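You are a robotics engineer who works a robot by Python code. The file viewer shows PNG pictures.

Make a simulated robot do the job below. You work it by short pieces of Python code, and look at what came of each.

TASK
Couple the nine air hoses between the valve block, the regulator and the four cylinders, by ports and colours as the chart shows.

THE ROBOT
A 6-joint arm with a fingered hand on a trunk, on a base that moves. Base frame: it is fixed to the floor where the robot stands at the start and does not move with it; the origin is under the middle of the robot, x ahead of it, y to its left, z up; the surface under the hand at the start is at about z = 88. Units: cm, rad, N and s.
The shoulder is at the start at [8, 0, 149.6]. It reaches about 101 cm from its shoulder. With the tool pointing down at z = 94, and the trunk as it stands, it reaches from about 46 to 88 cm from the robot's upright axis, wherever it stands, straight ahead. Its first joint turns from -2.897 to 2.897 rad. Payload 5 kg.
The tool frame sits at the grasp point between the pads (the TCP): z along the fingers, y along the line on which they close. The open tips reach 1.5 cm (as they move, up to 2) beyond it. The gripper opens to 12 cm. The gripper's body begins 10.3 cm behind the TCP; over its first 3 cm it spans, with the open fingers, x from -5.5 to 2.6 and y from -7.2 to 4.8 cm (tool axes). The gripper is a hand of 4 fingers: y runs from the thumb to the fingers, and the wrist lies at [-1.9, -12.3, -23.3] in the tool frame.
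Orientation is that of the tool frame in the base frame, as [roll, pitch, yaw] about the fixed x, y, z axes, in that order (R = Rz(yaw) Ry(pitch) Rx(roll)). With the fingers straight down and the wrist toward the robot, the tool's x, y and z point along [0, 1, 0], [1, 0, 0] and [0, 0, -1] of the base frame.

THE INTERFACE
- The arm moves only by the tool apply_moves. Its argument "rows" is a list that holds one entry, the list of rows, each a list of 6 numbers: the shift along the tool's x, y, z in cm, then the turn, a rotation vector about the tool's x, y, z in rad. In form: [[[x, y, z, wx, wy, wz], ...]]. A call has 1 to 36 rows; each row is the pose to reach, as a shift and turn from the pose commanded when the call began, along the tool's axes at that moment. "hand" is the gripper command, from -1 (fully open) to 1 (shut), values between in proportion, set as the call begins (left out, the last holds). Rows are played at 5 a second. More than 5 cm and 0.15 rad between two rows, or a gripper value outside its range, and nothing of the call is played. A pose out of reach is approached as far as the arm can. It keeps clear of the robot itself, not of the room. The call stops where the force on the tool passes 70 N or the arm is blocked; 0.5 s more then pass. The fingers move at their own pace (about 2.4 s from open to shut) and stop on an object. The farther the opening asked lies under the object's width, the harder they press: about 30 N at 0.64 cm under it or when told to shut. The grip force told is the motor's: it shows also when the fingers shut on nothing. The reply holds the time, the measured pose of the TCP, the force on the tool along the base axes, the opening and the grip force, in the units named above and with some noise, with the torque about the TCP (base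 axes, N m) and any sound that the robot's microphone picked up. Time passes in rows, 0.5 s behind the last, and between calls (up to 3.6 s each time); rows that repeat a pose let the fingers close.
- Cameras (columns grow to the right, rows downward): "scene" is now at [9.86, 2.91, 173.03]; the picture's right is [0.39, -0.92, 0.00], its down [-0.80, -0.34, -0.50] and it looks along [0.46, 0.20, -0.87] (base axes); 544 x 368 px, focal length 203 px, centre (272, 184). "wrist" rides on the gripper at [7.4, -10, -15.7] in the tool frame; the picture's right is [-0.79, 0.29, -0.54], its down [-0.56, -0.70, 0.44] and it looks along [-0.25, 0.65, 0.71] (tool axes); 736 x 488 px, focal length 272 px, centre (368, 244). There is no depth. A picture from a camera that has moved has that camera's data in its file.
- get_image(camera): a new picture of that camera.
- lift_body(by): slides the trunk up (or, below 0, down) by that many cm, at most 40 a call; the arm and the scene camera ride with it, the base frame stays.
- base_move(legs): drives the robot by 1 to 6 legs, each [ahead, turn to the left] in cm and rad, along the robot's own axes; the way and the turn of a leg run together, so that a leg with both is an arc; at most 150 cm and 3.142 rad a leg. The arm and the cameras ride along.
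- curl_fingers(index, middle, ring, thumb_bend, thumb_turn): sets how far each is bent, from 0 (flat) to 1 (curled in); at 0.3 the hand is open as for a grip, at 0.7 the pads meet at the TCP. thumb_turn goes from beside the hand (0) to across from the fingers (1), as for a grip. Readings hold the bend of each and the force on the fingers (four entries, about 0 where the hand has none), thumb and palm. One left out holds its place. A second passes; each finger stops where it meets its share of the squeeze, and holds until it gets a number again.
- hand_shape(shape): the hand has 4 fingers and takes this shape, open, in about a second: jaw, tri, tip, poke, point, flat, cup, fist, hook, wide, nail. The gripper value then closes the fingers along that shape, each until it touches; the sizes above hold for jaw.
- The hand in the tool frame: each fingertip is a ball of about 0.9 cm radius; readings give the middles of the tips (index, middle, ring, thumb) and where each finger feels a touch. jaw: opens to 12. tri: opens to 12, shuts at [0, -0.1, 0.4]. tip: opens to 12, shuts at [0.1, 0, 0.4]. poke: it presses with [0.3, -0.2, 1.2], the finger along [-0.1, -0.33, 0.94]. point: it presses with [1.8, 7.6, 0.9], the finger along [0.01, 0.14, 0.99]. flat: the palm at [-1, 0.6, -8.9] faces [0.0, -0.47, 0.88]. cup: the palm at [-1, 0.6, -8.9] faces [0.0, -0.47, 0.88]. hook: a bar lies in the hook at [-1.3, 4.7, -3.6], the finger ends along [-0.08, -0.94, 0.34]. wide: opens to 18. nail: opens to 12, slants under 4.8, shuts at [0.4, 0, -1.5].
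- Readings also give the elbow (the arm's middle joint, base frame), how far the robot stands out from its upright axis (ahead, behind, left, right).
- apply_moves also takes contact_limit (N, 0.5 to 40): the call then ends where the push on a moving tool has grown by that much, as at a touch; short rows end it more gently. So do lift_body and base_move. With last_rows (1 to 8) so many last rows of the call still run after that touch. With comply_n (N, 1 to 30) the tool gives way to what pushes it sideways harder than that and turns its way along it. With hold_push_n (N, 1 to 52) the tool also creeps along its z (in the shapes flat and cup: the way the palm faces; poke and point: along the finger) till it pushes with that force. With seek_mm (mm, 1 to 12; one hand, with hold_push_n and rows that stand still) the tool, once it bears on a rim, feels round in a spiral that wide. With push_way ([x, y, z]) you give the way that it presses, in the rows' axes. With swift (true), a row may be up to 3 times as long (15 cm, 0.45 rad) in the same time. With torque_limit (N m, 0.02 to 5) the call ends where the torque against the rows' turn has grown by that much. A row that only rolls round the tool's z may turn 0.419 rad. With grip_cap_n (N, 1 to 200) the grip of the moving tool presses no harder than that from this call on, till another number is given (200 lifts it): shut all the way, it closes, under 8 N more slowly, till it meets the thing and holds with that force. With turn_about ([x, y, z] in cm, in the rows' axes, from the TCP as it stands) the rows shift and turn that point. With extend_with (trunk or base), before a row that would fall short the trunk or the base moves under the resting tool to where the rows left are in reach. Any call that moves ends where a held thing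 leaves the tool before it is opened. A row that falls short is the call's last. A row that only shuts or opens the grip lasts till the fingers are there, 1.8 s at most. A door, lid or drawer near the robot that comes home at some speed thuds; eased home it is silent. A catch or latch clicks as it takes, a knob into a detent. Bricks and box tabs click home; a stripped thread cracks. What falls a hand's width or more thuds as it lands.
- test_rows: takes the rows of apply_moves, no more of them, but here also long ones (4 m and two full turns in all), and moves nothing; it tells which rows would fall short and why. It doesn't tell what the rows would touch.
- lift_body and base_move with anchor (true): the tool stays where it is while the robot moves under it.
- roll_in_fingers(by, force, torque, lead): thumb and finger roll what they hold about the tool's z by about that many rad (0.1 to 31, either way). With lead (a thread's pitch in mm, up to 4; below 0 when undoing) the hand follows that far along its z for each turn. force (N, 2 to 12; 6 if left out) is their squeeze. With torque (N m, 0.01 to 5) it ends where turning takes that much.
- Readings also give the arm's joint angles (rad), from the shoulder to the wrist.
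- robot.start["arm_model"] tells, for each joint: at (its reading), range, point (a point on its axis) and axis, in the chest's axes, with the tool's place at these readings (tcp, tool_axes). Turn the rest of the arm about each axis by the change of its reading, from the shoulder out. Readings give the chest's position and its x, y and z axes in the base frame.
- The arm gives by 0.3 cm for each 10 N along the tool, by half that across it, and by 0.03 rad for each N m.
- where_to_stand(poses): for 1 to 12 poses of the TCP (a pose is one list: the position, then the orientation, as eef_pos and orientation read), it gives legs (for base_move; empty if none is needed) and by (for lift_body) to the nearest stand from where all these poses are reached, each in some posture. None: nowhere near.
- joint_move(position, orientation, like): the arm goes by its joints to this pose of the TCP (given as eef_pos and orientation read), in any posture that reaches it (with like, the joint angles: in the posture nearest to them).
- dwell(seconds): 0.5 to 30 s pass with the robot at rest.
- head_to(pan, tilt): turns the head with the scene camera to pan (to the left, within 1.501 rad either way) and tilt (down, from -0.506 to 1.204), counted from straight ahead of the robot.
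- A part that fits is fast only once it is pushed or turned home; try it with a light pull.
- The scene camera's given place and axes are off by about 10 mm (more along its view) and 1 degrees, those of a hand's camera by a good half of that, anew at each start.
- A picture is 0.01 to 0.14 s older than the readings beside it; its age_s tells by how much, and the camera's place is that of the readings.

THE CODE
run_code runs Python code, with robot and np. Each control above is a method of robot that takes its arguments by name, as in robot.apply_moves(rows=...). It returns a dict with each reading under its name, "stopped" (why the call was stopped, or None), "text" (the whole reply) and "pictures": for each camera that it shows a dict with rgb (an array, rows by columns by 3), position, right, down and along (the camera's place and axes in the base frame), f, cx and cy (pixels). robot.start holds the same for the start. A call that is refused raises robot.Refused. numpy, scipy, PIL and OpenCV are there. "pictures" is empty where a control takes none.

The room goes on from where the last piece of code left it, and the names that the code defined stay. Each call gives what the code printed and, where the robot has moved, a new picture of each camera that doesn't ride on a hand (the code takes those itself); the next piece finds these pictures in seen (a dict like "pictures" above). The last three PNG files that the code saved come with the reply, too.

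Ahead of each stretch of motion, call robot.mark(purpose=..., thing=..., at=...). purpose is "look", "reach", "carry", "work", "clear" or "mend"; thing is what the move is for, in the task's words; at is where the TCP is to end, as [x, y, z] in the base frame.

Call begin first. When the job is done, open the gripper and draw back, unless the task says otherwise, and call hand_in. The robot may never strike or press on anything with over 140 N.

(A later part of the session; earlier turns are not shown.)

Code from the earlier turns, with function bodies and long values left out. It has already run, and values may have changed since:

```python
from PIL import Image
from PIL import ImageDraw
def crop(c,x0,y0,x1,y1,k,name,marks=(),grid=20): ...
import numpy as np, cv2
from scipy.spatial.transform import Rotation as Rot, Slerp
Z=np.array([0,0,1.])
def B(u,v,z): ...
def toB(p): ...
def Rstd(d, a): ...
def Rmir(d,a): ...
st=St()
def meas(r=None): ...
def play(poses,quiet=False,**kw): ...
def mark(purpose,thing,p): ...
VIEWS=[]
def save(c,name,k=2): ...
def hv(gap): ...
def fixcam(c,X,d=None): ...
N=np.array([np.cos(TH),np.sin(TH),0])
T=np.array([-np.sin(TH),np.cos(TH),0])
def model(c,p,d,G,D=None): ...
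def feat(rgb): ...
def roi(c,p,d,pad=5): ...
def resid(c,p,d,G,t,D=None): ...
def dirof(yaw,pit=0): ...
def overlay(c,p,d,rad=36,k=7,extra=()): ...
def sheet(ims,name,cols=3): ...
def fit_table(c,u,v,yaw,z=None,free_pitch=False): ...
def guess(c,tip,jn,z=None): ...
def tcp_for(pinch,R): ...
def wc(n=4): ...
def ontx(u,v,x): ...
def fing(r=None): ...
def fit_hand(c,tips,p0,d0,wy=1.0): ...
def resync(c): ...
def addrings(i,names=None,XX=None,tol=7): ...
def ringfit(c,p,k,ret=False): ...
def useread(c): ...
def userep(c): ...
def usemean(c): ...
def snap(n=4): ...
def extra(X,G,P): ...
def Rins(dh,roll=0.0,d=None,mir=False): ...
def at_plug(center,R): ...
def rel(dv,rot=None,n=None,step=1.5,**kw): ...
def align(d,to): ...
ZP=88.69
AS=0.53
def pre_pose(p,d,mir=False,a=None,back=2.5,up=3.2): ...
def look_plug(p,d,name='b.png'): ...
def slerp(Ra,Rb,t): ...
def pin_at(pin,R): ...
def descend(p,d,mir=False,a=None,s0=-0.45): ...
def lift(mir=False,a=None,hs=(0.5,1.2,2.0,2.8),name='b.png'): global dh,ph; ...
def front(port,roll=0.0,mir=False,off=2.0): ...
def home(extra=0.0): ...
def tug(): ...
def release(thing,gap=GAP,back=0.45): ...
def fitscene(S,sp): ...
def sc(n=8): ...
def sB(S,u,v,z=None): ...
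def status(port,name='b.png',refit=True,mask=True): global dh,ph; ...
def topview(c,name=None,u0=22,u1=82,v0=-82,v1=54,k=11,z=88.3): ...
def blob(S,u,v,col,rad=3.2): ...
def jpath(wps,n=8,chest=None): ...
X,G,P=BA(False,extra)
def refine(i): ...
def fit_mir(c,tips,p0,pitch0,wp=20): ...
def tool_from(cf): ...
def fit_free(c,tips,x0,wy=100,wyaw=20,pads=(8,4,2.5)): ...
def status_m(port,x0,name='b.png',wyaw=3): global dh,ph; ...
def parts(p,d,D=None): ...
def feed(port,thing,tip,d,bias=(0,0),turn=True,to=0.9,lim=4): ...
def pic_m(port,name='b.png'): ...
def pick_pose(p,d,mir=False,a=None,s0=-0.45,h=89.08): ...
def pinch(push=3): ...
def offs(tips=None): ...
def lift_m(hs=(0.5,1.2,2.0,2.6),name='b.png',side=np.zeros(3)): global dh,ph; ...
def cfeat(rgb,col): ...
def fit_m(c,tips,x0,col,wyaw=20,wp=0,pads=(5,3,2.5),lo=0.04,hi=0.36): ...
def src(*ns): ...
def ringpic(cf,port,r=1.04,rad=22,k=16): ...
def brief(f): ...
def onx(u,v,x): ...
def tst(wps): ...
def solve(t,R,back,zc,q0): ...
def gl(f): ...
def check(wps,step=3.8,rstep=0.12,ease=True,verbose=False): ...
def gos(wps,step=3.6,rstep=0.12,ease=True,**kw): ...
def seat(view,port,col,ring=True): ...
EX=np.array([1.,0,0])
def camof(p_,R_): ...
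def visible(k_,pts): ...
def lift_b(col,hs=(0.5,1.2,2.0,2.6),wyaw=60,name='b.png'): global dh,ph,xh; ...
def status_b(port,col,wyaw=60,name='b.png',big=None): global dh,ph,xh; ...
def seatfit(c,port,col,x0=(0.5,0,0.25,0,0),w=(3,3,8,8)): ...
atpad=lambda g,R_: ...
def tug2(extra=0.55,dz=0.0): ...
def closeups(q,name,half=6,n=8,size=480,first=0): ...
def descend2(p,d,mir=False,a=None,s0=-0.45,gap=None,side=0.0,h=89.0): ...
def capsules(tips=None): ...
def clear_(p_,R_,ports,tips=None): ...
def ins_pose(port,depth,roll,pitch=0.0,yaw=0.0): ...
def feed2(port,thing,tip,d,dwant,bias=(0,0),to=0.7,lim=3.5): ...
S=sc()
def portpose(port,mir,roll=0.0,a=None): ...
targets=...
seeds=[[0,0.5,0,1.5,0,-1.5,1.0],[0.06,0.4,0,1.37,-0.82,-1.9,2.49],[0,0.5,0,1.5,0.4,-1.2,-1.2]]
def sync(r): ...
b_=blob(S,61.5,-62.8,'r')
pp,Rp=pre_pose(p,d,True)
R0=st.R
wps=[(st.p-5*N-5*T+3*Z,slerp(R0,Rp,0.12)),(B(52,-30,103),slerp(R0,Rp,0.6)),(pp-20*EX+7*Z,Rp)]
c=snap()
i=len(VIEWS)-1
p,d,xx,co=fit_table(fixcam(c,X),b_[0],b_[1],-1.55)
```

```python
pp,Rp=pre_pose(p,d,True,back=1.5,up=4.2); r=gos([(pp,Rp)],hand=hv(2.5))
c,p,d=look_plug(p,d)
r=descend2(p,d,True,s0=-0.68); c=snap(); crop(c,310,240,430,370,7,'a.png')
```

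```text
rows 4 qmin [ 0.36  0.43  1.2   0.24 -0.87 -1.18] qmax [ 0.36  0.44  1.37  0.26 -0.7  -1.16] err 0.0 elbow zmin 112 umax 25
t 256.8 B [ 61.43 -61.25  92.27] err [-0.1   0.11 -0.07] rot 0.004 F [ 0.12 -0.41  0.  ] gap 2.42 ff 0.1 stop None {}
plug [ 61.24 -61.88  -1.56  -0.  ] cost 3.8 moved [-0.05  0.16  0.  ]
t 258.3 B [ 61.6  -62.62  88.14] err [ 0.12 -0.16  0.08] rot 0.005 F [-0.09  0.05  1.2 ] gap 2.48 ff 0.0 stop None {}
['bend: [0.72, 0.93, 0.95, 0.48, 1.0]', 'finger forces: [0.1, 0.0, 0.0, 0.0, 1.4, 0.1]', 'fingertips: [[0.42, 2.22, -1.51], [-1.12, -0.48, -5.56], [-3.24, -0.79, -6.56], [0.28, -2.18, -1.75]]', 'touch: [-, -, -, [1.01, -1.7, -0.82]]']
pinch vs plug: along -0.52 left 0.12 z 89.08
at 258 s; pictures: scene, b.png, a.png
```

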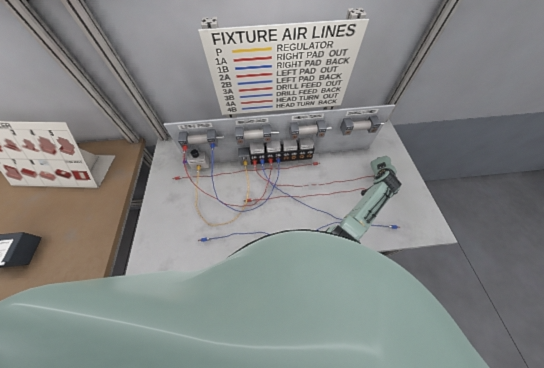

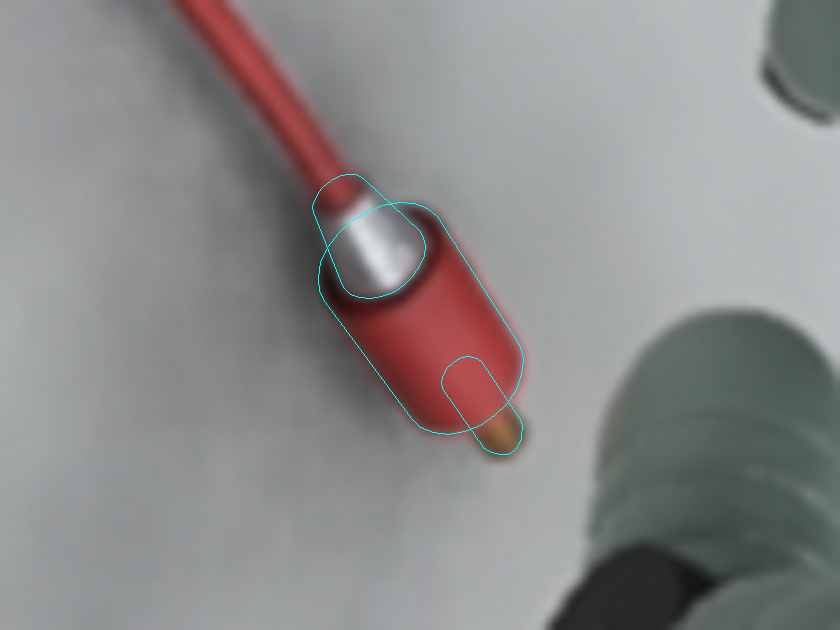

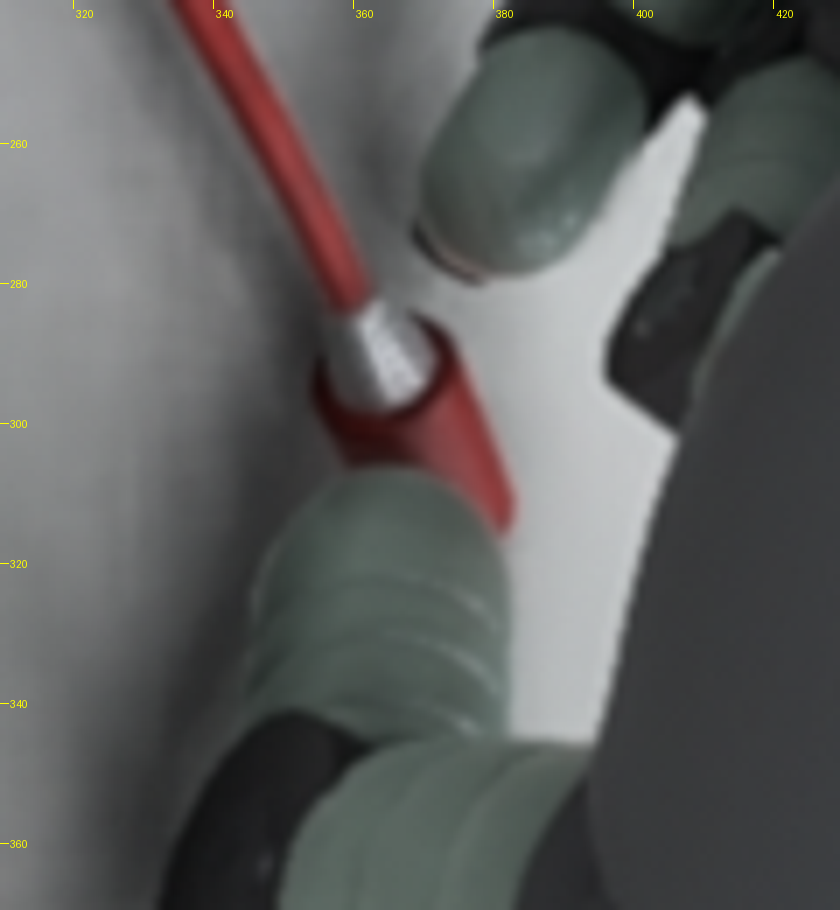

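```python
r=pinch(3); c=lift_b('r')
```

```text
t 260.7 B [ 61.59 -62.64  88.1 ] err [0. 0. 0.] rot 0.000 F [-0.47 -0.65  4.  ] gap 0.83 ff 5.2 stop None {}
['bend: [0.74, 0.99, 1.0, 0.48, 1.0]', 'finger forces: [6.3, 0.0, 0.1, 0.0, 4.5, 0.0]', 'fingertips: [[0.43, 1.22, -1.57], [-1.12, -0.4, -6.7], [-3.25, -0.62, -7.55], [0.3, -1.62, -1.63]]', 'touch: [[0.54, 0.46, -0.98], -, -, [0.2, -0.92, -1.19]]']
tips z [89.15, 89.04]
t 262.0 B [ 61.71 -62.47  90.34] err [ 0.13  0.17 -0.36] rot 0.005 F [-0.23 -0.22 -0.4 ] gap 0.58 ff 6.3 stop None {}
['bend: [0.74, 1.0, 1.0, 0.48, 1.0]', 'finger forces: [5.4, 0.0, 0.1, 0.1, 5.4, 0.0]', 'fingertips: [[0.6, 1.17, -1.37], [-1.06, -0.35, -6.83], [-3.28, -0.52, -7.76], [0.35, -1.7, -1.56]]', 'touch: [[0.38, 0.39, -1.12], -, -, [0.16, -0.94, -1.06]]']
hand [-0.06 -0.21 -0.43  2.56 -0.12] 7.5
plug ahead of pads 1.00 below 0.57
at 262 s; pictures: scene, b.png
```

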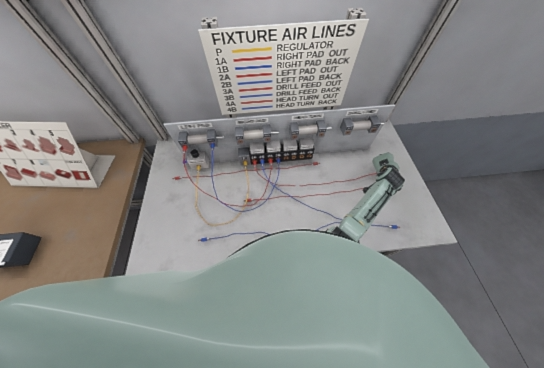

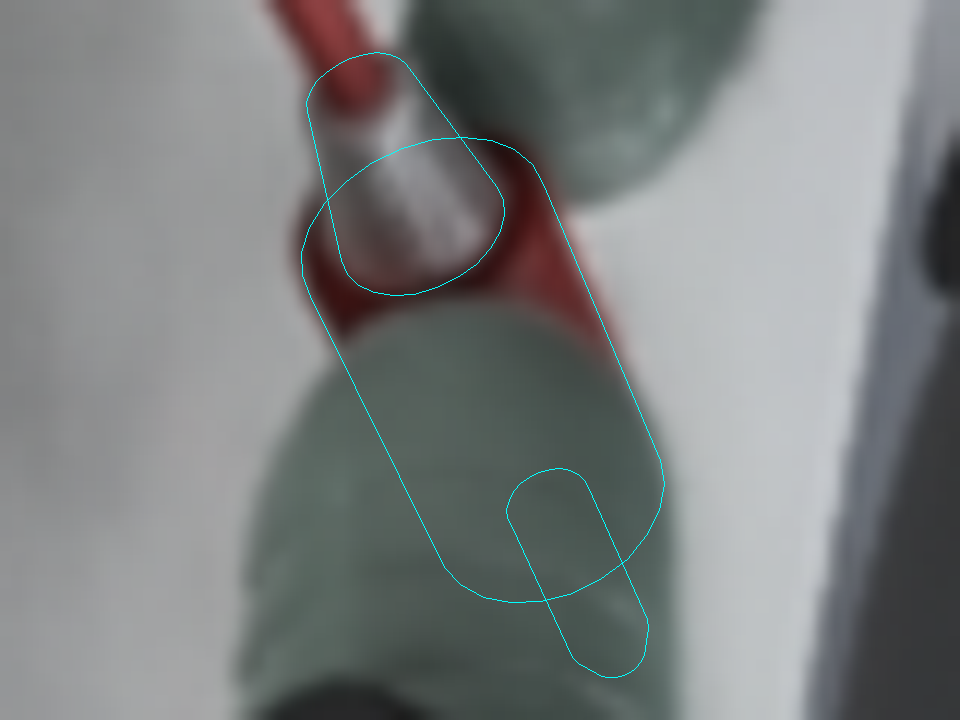

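```python
st.p,st.R=meas(); R0=st.R
xh=np.array([0.1,-0.23,-0.62,2.6,-0.05]); ph=xh[:3].copy(); dh=np.array([np.cos(xh[3])*np.cos(xh[4]),np.sin(xh[4]),np.sin(xh[3])*np.cos(xh[4])])
pf,Rf=front('RPo',roll=0.1,mir=True,off=2.4)
wps=[at_plug(B(58,-56,96),slerp(R0,Rf,0.12)),at_plug(B(55,-38,105),slerp(R0,Rf,0.42)),at_plug(B(55,-16,110),slerp(R0,Rf,0.78)),at_plug(B(60,0,110),Rf),(pf-3*N+0.5*Z,Rf),(pf,Rf)]
mark('carry','1A hose to RIGHT PAD OUT',pf)
r=gos(wps); fing()
c,tip,dd=status_b('RPo','r',big='a.png'); offs(); ringpic(fixcam(c,X),'RPo').save('c.png')
```

```text
rows 24 qmin [-0.39  0.12  1.17  0.35 -1.87 -1.58] qmax [ 0.43  0.45  2.27  0.9  -0.7  -1.29] err 0.0 elbow zmin 107 umax 29
t 267.2 B [ 68.62   2.99 107.04] err [ 0.16 -0.03  0.21] rot 0.005 F [ 0.57 -0.2  -0.3 ] gap 0.62 ff 6.4 stop None {}
['bend: [0.74, 1.0, 1.0, 0.48, 1.0]', 'finger forces: [6.5, 0.0, 0.0, 0.0, 6.6, 0.0]', 'fingertips: [[0.42, 1.09, -1.44], [-1.09, -0.31, -6.96], [-3.2, -0.59, -7.77], [0.28, -1.56, -1.69]]', 'touch: [[0.3, 0.31, -0.98], -, -, [0.07, -0.9, -1.01]]']
[]
hand [-0.02 -0.18 -0.5   2.57 -0.05] 5.6 tip-port [-2.02  0.12  0.13] dir [ 1.   -0.   -0.03]
plug ahead of pads 0.88 below 0.70
at 267 s; pictures: scene, b.png, a.png, c.png
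```

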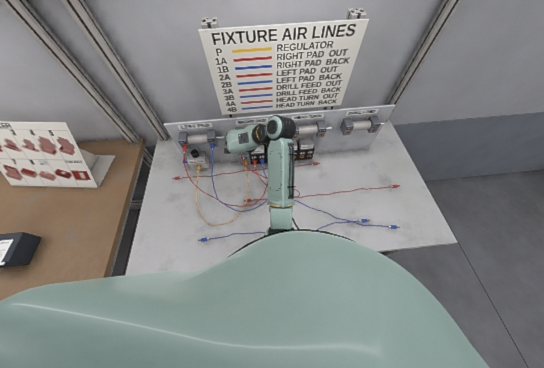

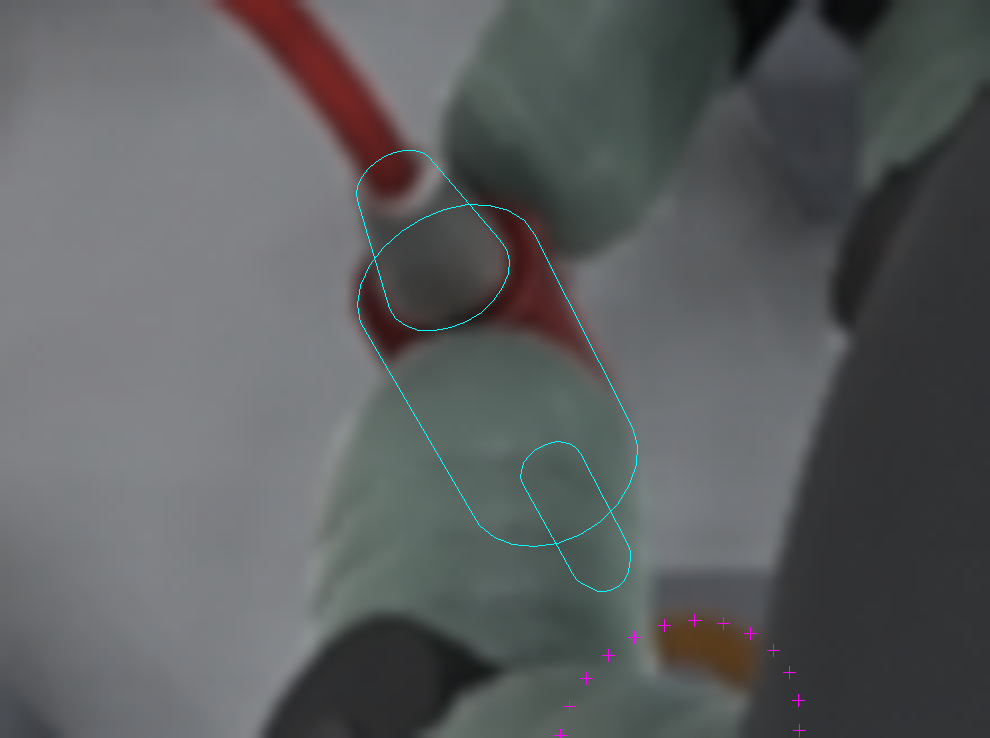

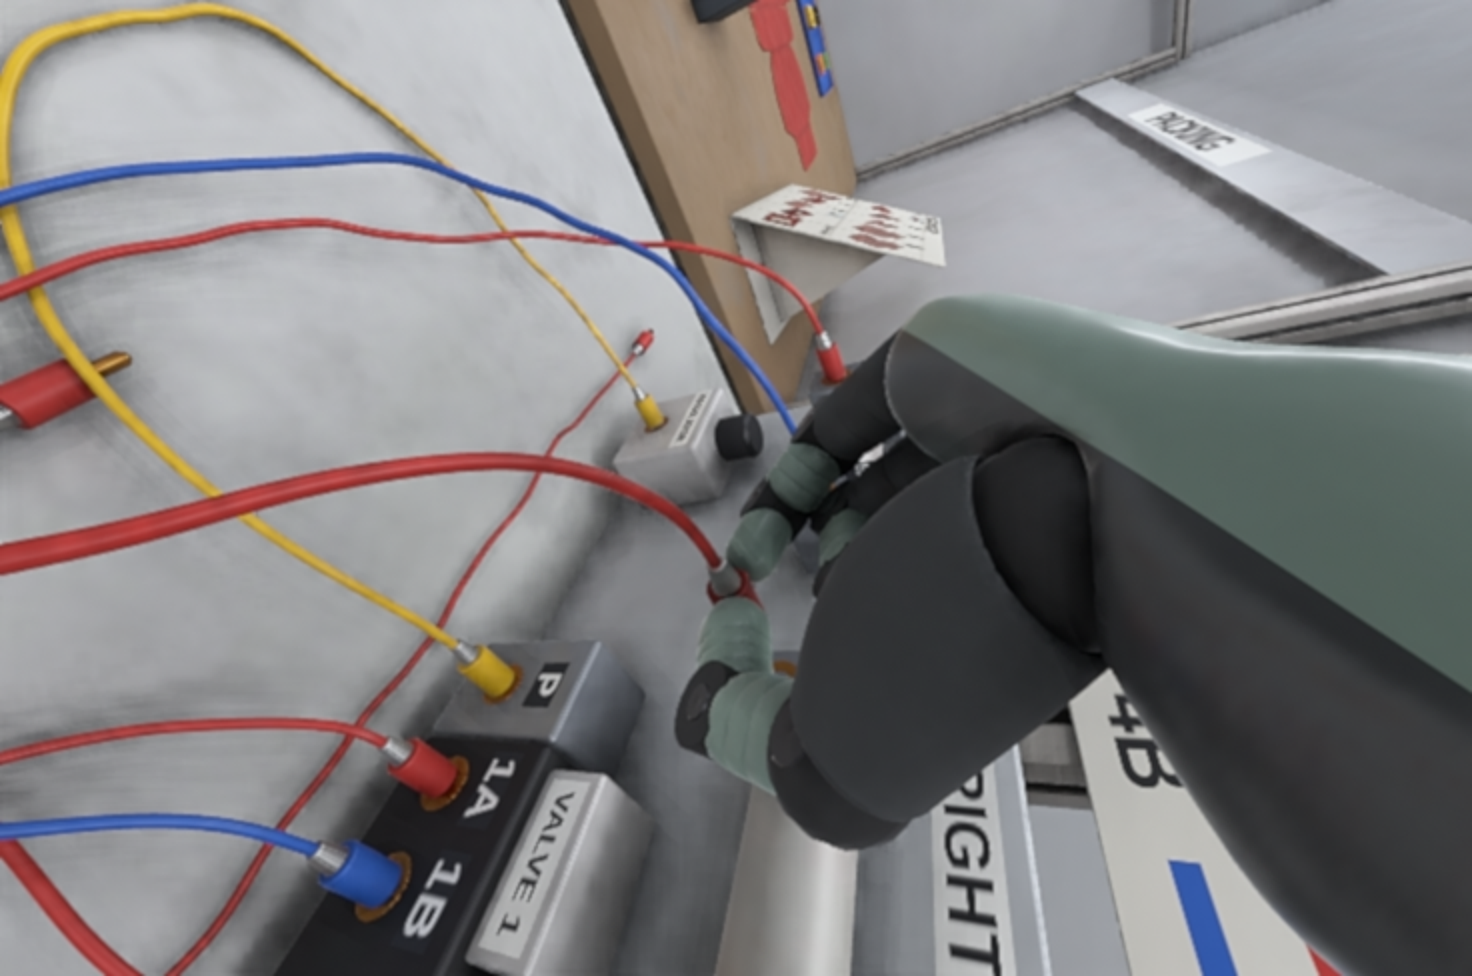

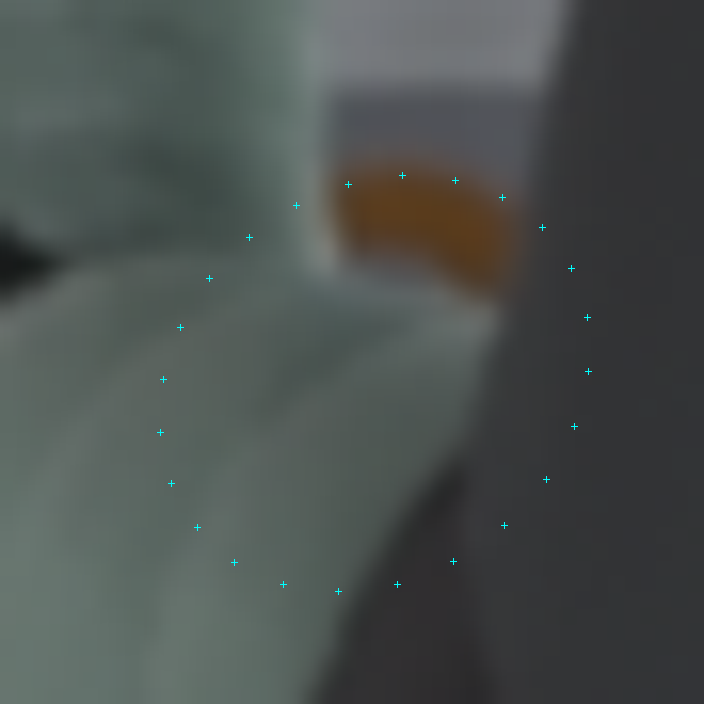

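```python
def two(c1,c2,box=(340,262,392,314),k=14,name='a.png'):
    W=Image.new('RGB',((box[2]-box[0])*k*2,(box[3]-box[1])*k))
    for j,c_ in enumerate((c1,c2)):
        a=np.clip(c_['rgb'].astype(float)*1.5,0,255).astype(np.uint8); im=Image.fromarray(a).crop(box).resize(((box[2]-box[0])*k,(box[3]-box[1])*k),Image.BICUBIC); dr=ImageDraw.Draw(im)
        for x in range(0,box[2]-box[0],10):
            for y in range(0,box[3]-box[1],10): dr.ellipse([x*k-2,y*k-2,x*k+2,y*k+2],fill=(255,255,0))
        W.paste(im,(j*(box[2]-box[0])*k,0))
    W.save(name)
two(VIEWS[58],c)
```

```text
at 267 s; pictures: a.png
```

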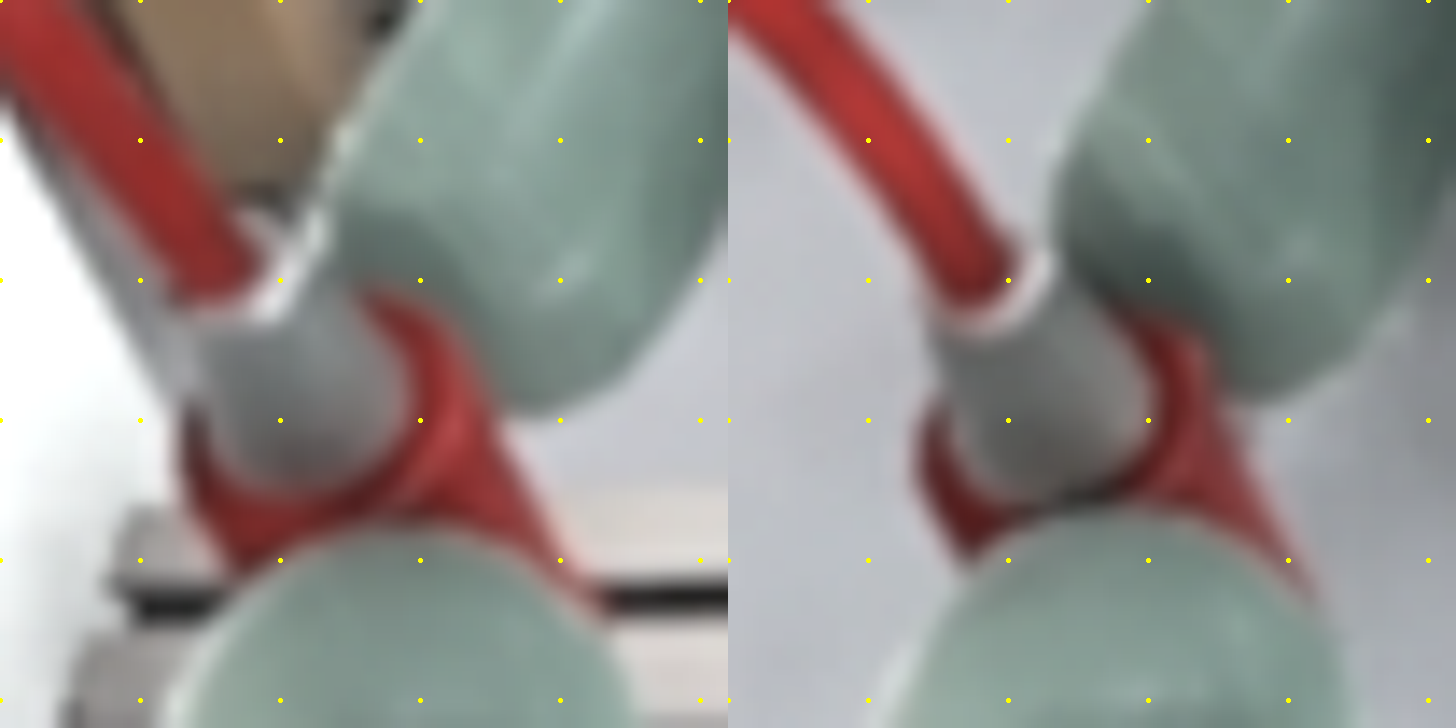

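```python
dep=feed('RPo','1A hose into RIGHT PAD OUT',tip,dd,bias=(0.05,0.0),to=0.7); fing()
c,tip,dd=status_b('RPo','r'); offs()
```

```text
t 269.2 B [ 71.11   2.84 106.74] err [-0.25 -0.07 -0.1 ] rot 0.002 F [-0.13 -1.07  0.7 ] gap 0.62 ff 6.6 stop None {}
depth 0.45
['bend: [0.74, 1.0, 1.0, 0.48, 1.0]', 'finger forces: [5.1, 0.1, 0.0, 0.1, 5.3, 0.1]', 'fingertips: [[0.42, 1.09, -1.44], [-1.09, -0.31, -6.96], [-3.2, -0.59, -7.77], [0.23, -1.64, -1.57]]', 'touch: [[0.24, 0.33, -0.97], -, -, [0.09, -0.84, -1.01]]']
[]
hand [ 0.02 -0.22 -0.59  2.67 -0.08] 6.9 tip-port [ 0.44 -0.17  0.15] dir [ 0.99 -0.04  0.1 ]
plug ahead of pads 0.68 below 0.68
at 270 s; pictures: scene, b.png
```

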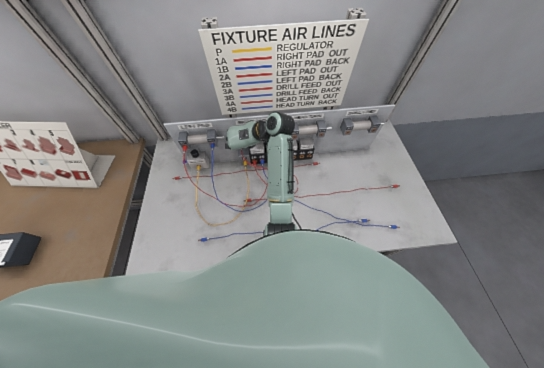

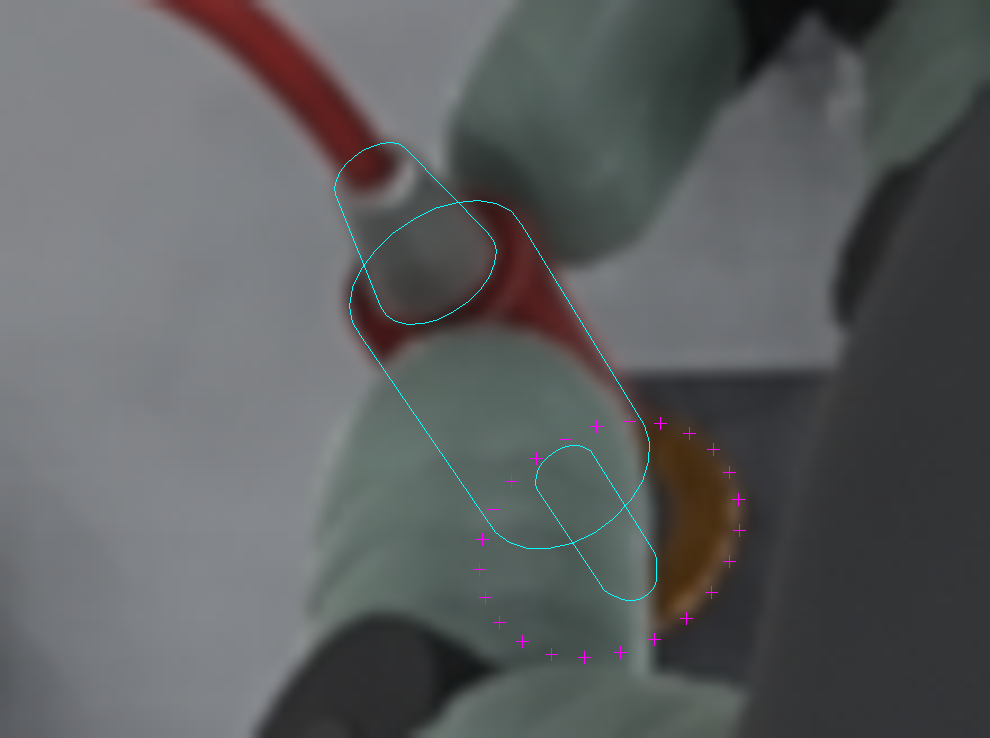

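```python
def home_m(up=0.25,side=0.0,total=2.4):
    st.p,st.R=meas(); dep=(st.p-st.base)@N; p0=st.p.copy(); ss=np.linspace(0.25,total-dep,7)[1:]
    r=play([(p0+0.5*up*Z+0.12*N,st.R),(p0+0.9*up*Z+0.25*N,st.R)]+[(p0+up*Z+side*T+s*N,st.R) for s in ss],hand=1,grip_cap_n=30); fing(); print('depth %.2f'%((meas()[0]-st.base)@N)); return r
r=home_m(0.25,-0.03)
c=snap(6); C_,dd,im=seatfit(c,'RPo','r',x0=(1.2,0,0,0,0),w=(15,3,20,20)); im.save('b.png')
```

```text
t 271.9 B [ 72.7    2.92 107.31] err [-0.36  0.12  0.32] rot 0.002 F [-10.9    0.49   0.9 ] gap 0.47 ff 30.2 stop None {'heard': 'snap'}
['bend: [0.75, 1.0, 1.0, 0.48, 1.0]', 'finger forces: [26.2, 0.1, 0.0, 0.0, 25.1, 0.1]', 'fingertips: [[0.46, 1.0, -1.42], [-1.05, -0.31, -6.9], [-3.2, -0.59, -7.77], [0.37, -1.61, -1.58]]', 'touch: [[0.5, 0.45, -0.63], -, -, [0.42, -0.9, -0.57]]', 'heard: snap']
depth 2.04
seat [ 1.72 -0.1   0.12  0.02  0.03] 5.6
at 272 s; pictures: scene, b.png
```

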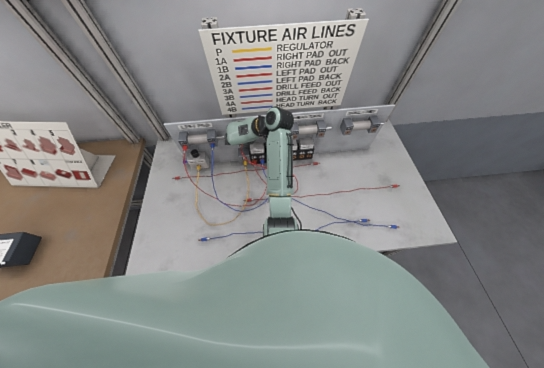

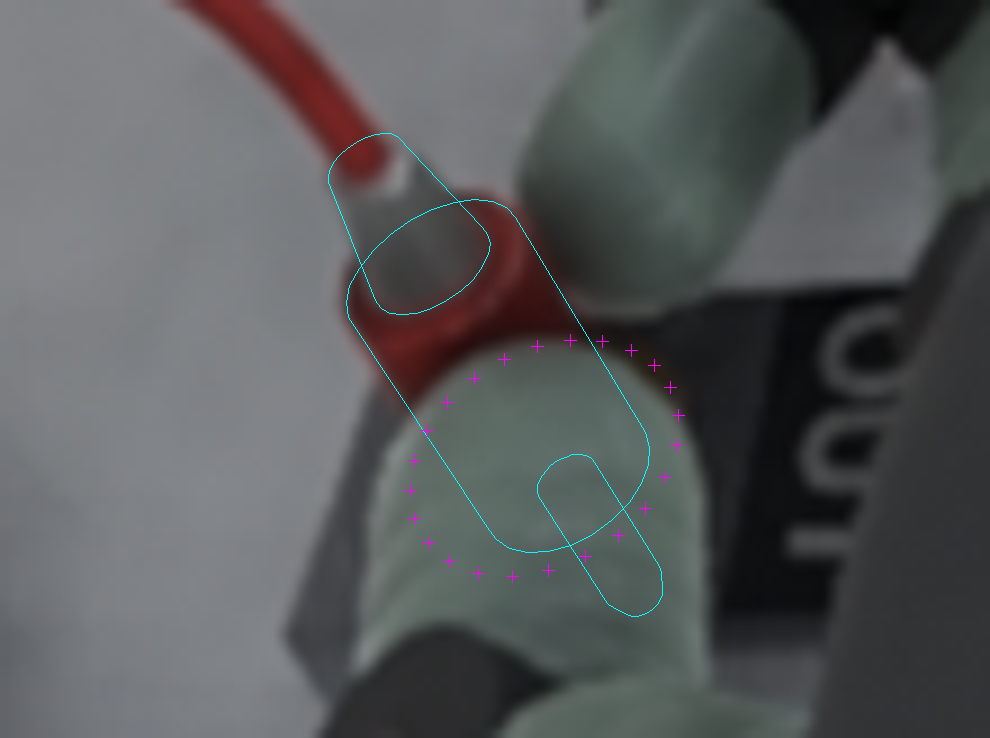

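```python
r=tug2(extra=0.45); fing()
r=release('1A hose at RIGHT PAD OUT',gap=2.5,back=0.4); fing()
c=snap(4); C_,dd,im=seatfit(c,'RPo','r',x0=(1.2,0,0,0,0),w=(15,20,20,20)); im.save('a.png')
S=sc(); topview(S,'c.png'); print(blob(S,36.5,-57,'b'),blob(S,40.3,-46,'b'))
```

```text
t 272.8 B [ 72.46   2.71 107.18] err [ 0.5  -0.1   0.19] rot 0.007 F [ 6.65 -0.56  2.  ] gap 0.33 ff 29.6 stop None {}
['bend: [0.74, 1.0, 1.0, 0.48, 1.0]', 'finger forces: [22.5, 0.0, 0.0, 0.0, 21.8, 0.0]', 'fingertips: [[0.46, 1.0, -1.42], [-1.05, -0.31, -6.9], [-3.2, -0.59, -7.77], [0.14, -1.49, -1.62]]', 'touch: [[0.45, 0.52, -0.59], -, -, [0.35, -0.91, -0.57]]']
gap 2.6
['bend: [0.72, 0.96, 0.97, 0.48, 1.0]', 'finger forces: [0.0, 0.0, 0.1, 0.0, 0.1, 0.0]', 'fingertips: [[0.35, 2.21, -1.53], [-1.2, -0.42, -6.23], [-3.24, -0.83, -6.97], [0.2, -2.33, -1.62]]']
seat [ 1.67 -0.13  0.2   0.    0.15] 11.0
[ 36.18 -56.79  88.69] [ 40.08 -45.67  88.69]
at 274 s; pictures: scene, a.png, c.png
```

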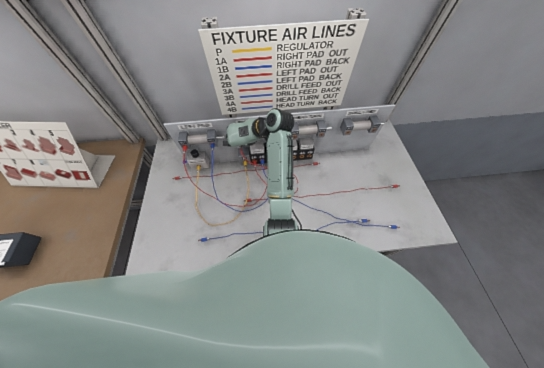

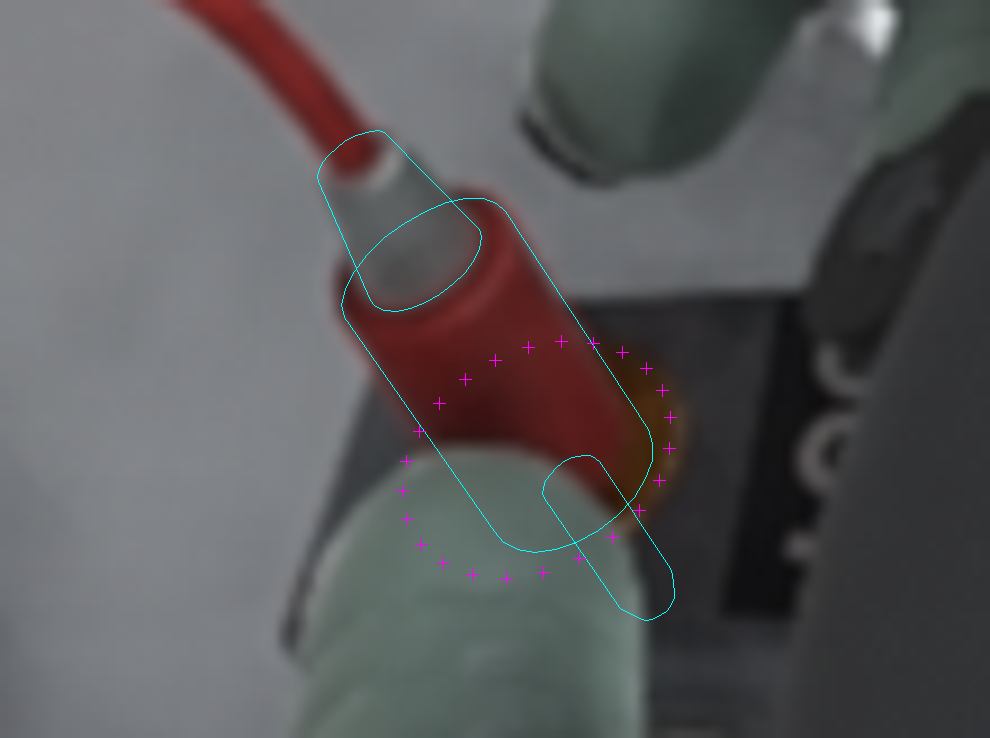

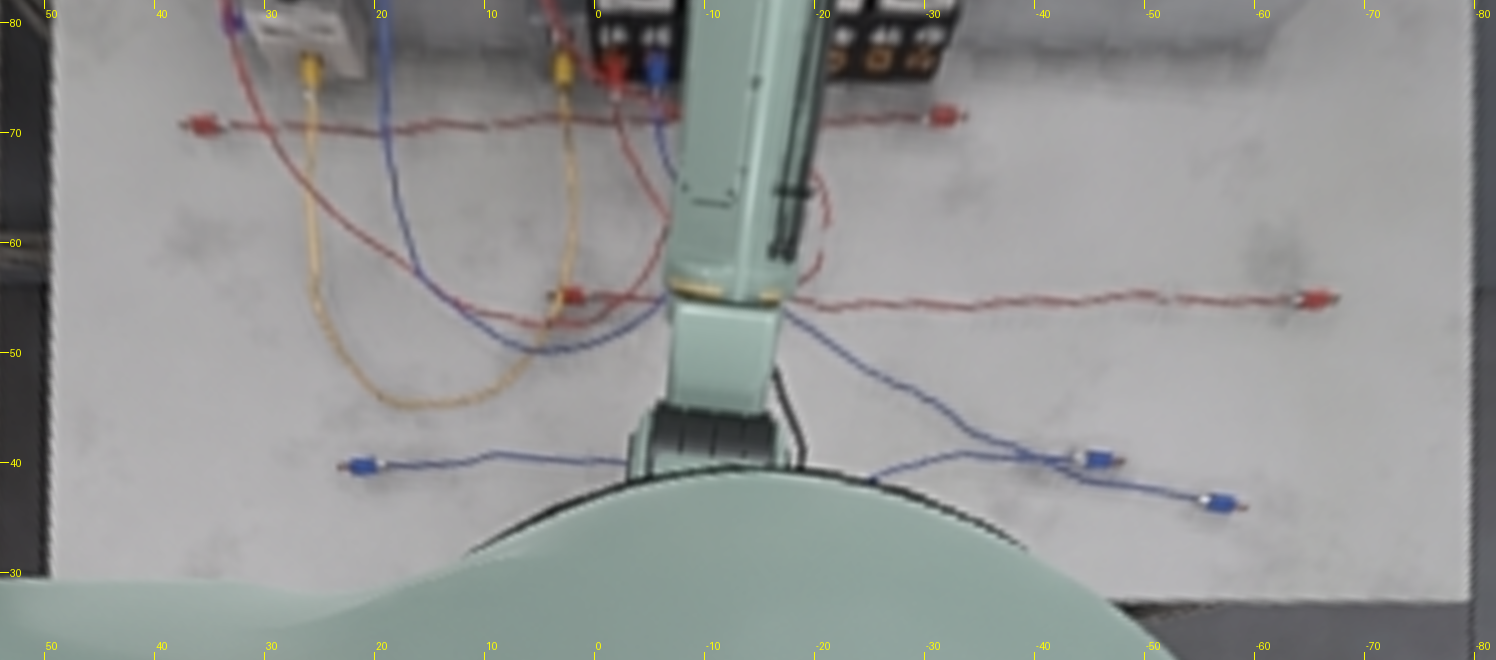

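```python
p=B(36.2,-56.7,ZP); d=dirof(-1.74)
pp,Rp=pre_pose(p,d,True,back=1.5,up=4.2); R0=st.R
mark('reach','free end of the 1B hose',pick_pose(p,d,True)[0])
wps=[(st.p-1.0*N+2.6*Z,R0),(st.p-7*N+5*Z-4*T,slerp(R0,Rp,0.1)),(B(52,-28,109),slerp(R0,Rp,0.55)),(pp+4*Z+2*T,Rp),(pp,Rp)]
r=gos(wps,step=4.2)
c,p,d=look_plug(p,d); save(c,'a.png',2)
```

```text
rows 21 qmin [-0.39 -0.08  1.76  0.34 -1.74 -1.6 ] qmax [ 0.7   0.42  2.39  0.81 -0.92 -1.26] err 0.0 elbow zmin 106 umax 32
t 278.7 B [ 36.43 -56.03  92.32] err [-0.12  0.03 -0.02] rot 0.004 F [ 0.48 -0.38  0.4 ] gap 2.56 ff 0.0 stop None {}
plug [ 36.28 -56.43  -1.75  -0.  ] cost 6.2 moved [0.08 0.27 0.  ]
at 279 s; pictures: scene, b.png, a.png
```

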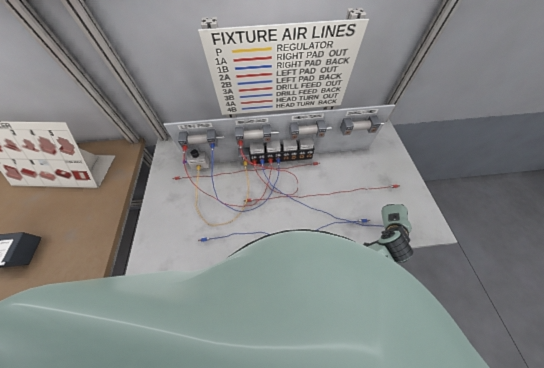

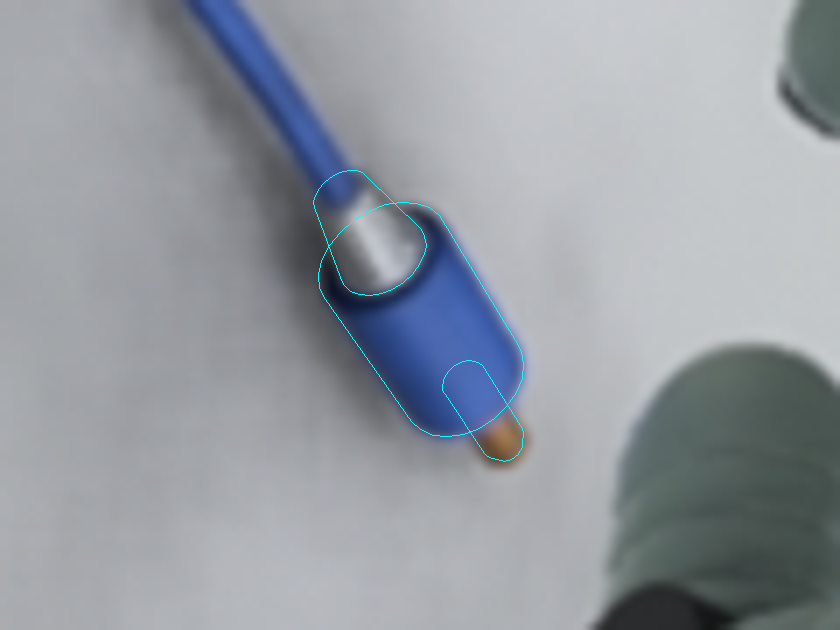

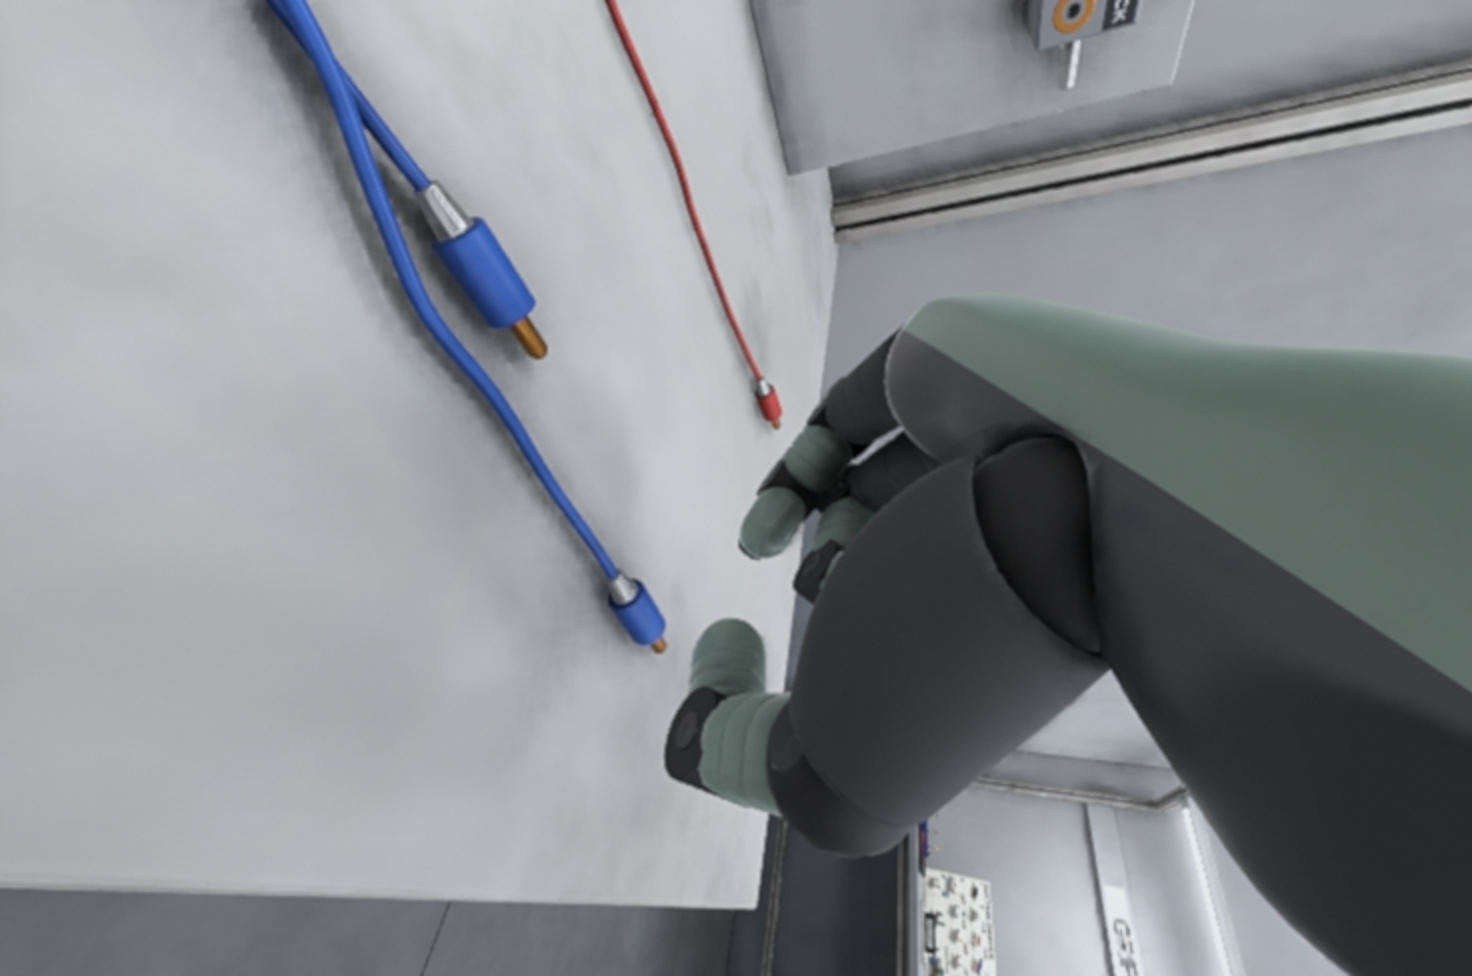

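```python
r=descend2(p,d,True,s0=-0.6); r=pinch(3); c=lift_b('b'); two(VIEWS[58],c)
```

```text
t 280.3 B [ 36.33 -57.13  88.21] err [-0.07 -0.01  0.15] rot 0.005 F [0.38 0.7  3.1 ] gap 2.56 ff 0.1 stop None {}
['bend: [0.72, 0.93, 0.95, 0.48, 1.0]', 'finger forces: [0.1, 0.1, 0.1, 0.1, 2.1, 0.0]', 'fingertips: [[0.35, 2.21, -1.53], [-1.15, -0.49, -5.64], [-3.28, -0.77, -6.58], [0.15, -2.28, -1.54]]', 'touch: [-, -, -, [0.84, -1.7, -0.77]]']
pinch vs plug: along -0.58 left -0.06 z 89.15
t 282.4 B [ 36.43 -57.14  88.14] err [0. 0. 0.] rot 0.000 F [0.54 0.16 3.2 ] gap 0.79 ff 4.8 stop None {}
['bend: [0.74, 1.0, 1.0, 0.48, 1.0]', 'finger forces: [5.2, 0.0, 0.1, 0.1, 6.3, 0.0]', 'fingertips: [[0.5, 1.1, -1.47], [-1.1, -0.3, -6.73], [-3.33, -0.72, -7.44], [0.23, -1.68, -1.76]]', 'touch: [[0.34, 0.34, -1.01], -, -, [0.38, -0.95, -1.06]]']
tips z [89.06, 89.21]
t 283.7 B [ 36.3  -57.3   90.81] err [-0.13 -0.16  0.07] rot 0.002 F [ 0.21 -0.46  0.7 ] gap 0.71 ff 6.3 stop None {}
['bend: [0.74, 1.0, 1.0, 0.48, 1.0]', 'finger forces: [5.3, 0.0, 0.0, 0.1, 5.3, 0.0]', 'fingertips: [[0.43, 1.08, -1.42], [-1.16, -0.27, -6.87], [-3.27, -0.55, -7.63], [0.32, -1.71, -1.64]]', 'touch: [[0.42, 0.39, -1.07], -, -, [0.2, -0.94, -1.05]]']
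hand [ 0.17 -0.26 -0.69  2.5  -0.05] 7.6
plug ahead of pads 0.66 below 0.54
at 284 s; pictures: scene, b.png, a.png
```

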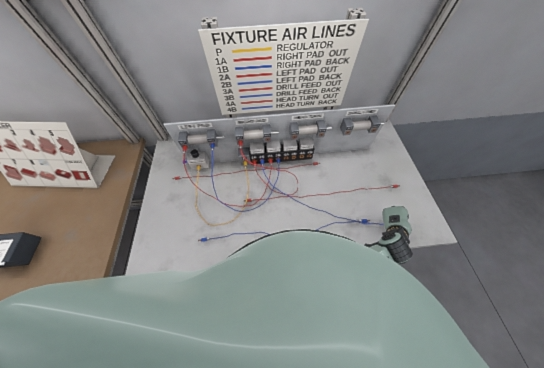

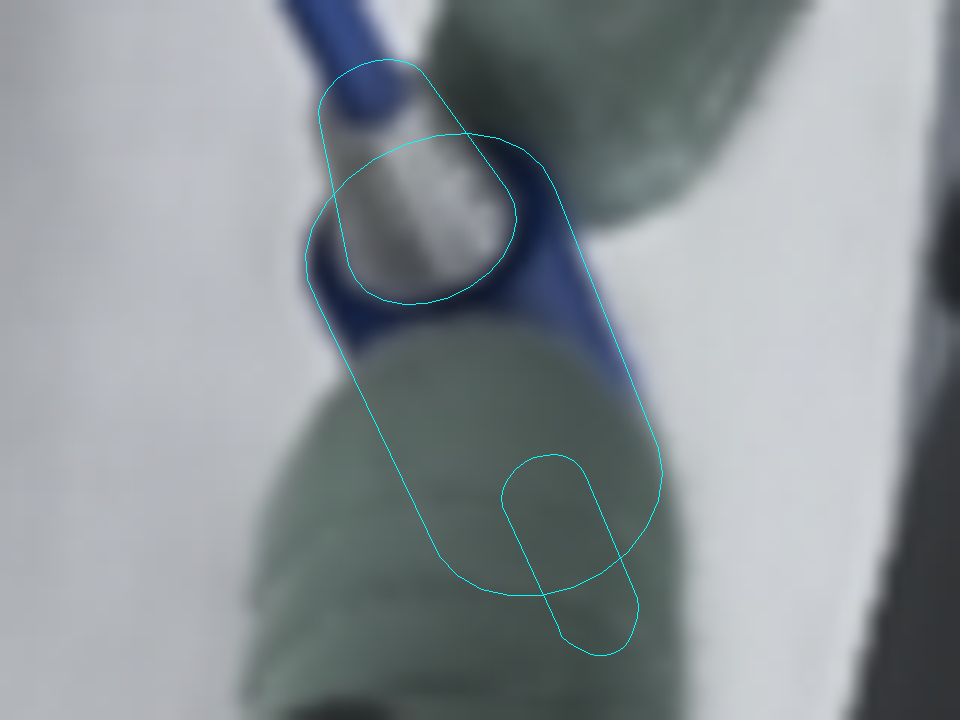

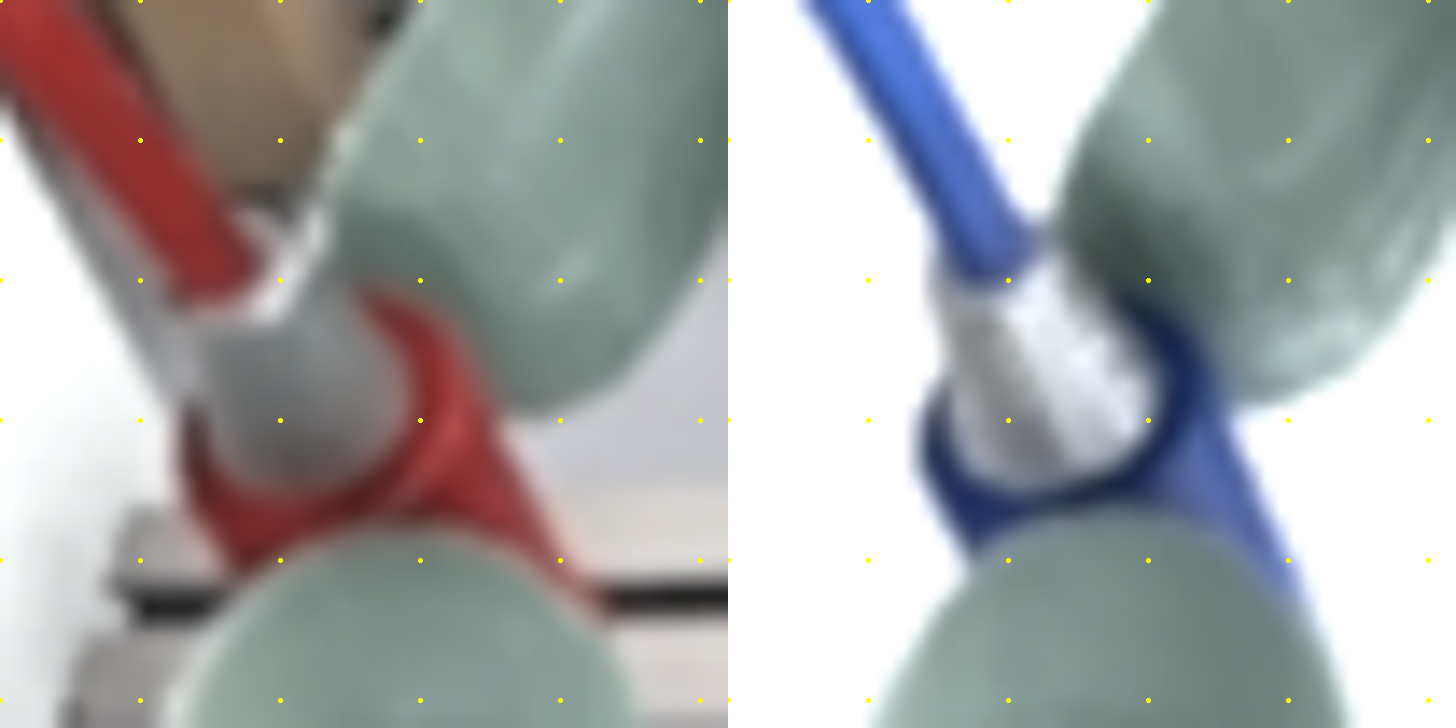

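```python
st.p,st.R=meas(); R0=st.R
xh[3]=2.55; dh=np.array([np.cos(xh[3])*np.cos(xh[4]),np.sin(xh[4]),np.sin(xh[3])*np.cos(xh[4])])
pf,Rf=front('RPb',roll=0.1,mir=True,off=2.4)
wps=[at_plug(B(41,-52,97),slerp(R0,Rf,0.15)),at_plug(B(50,-37,106),slerp(R0,Rf,0.5)),at_plug(B(57,-19,110),slerp(R0,Rf,0.85)),at_plug(B(62,-9.5,109.5),Rf),(pf-2.5*N+0.5*Z,Rf),(pf,Rf)]
mark('carry','1B hose to RIGHT PAD BACK',pf)
r=gos(wps); fing()
c,tip,dd=status_b('RPb','b',big='a.png'); offs(); ringpic(fixcam(c,X),'RPb').save('c.png')
```

```text
rows 21 qmin [-0.16 -0.01  1.78  0.43 -1.89 -1.76] qmax [ 0.71  0.37  2.17  0.99 -0.91 -1.38] err 0.0 elbow zmin 106 umax 29
t 288.4 B [ 68.8   -7.95 107.02] err [0.25 0.2  0.18] rot 0.004 F [-0.34 -0.84 -0.5 ] gap 0.61 ff 6.2 stop None {}
['bend: [0.74, 1.0, 1.0, 0.48, 1.0]', 'finger forces: [5.4, 0.0, 0.1, 0.0, 5.5, 0.0]', 'fingertips: [[0.43, 1.08, -1.42], [-1.09, -0.16, -7.05], [-3.24, -0.57, -7.77], [0.28, -1.58, -1.61]]', 'touch: [[0.34, 0.41, -1.02], -, -, [0.09, -0.94, -0.98]]']
[('3A', [1.74, -1.43])]
dpose [-0.02 -0.06 -0.02] [-0.0009, -0.0011, 0.0002]
hand [ 0.09 -0.2  -0.63  2.58 -0.04] 4.4 tip-port [-2.03  0.31  0.18] dir [1.   0.01 0.03]
plug ahead of pads 0.69 below 0.60
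at 289 s; pictures: scene, b.png, a.png, c.png
```

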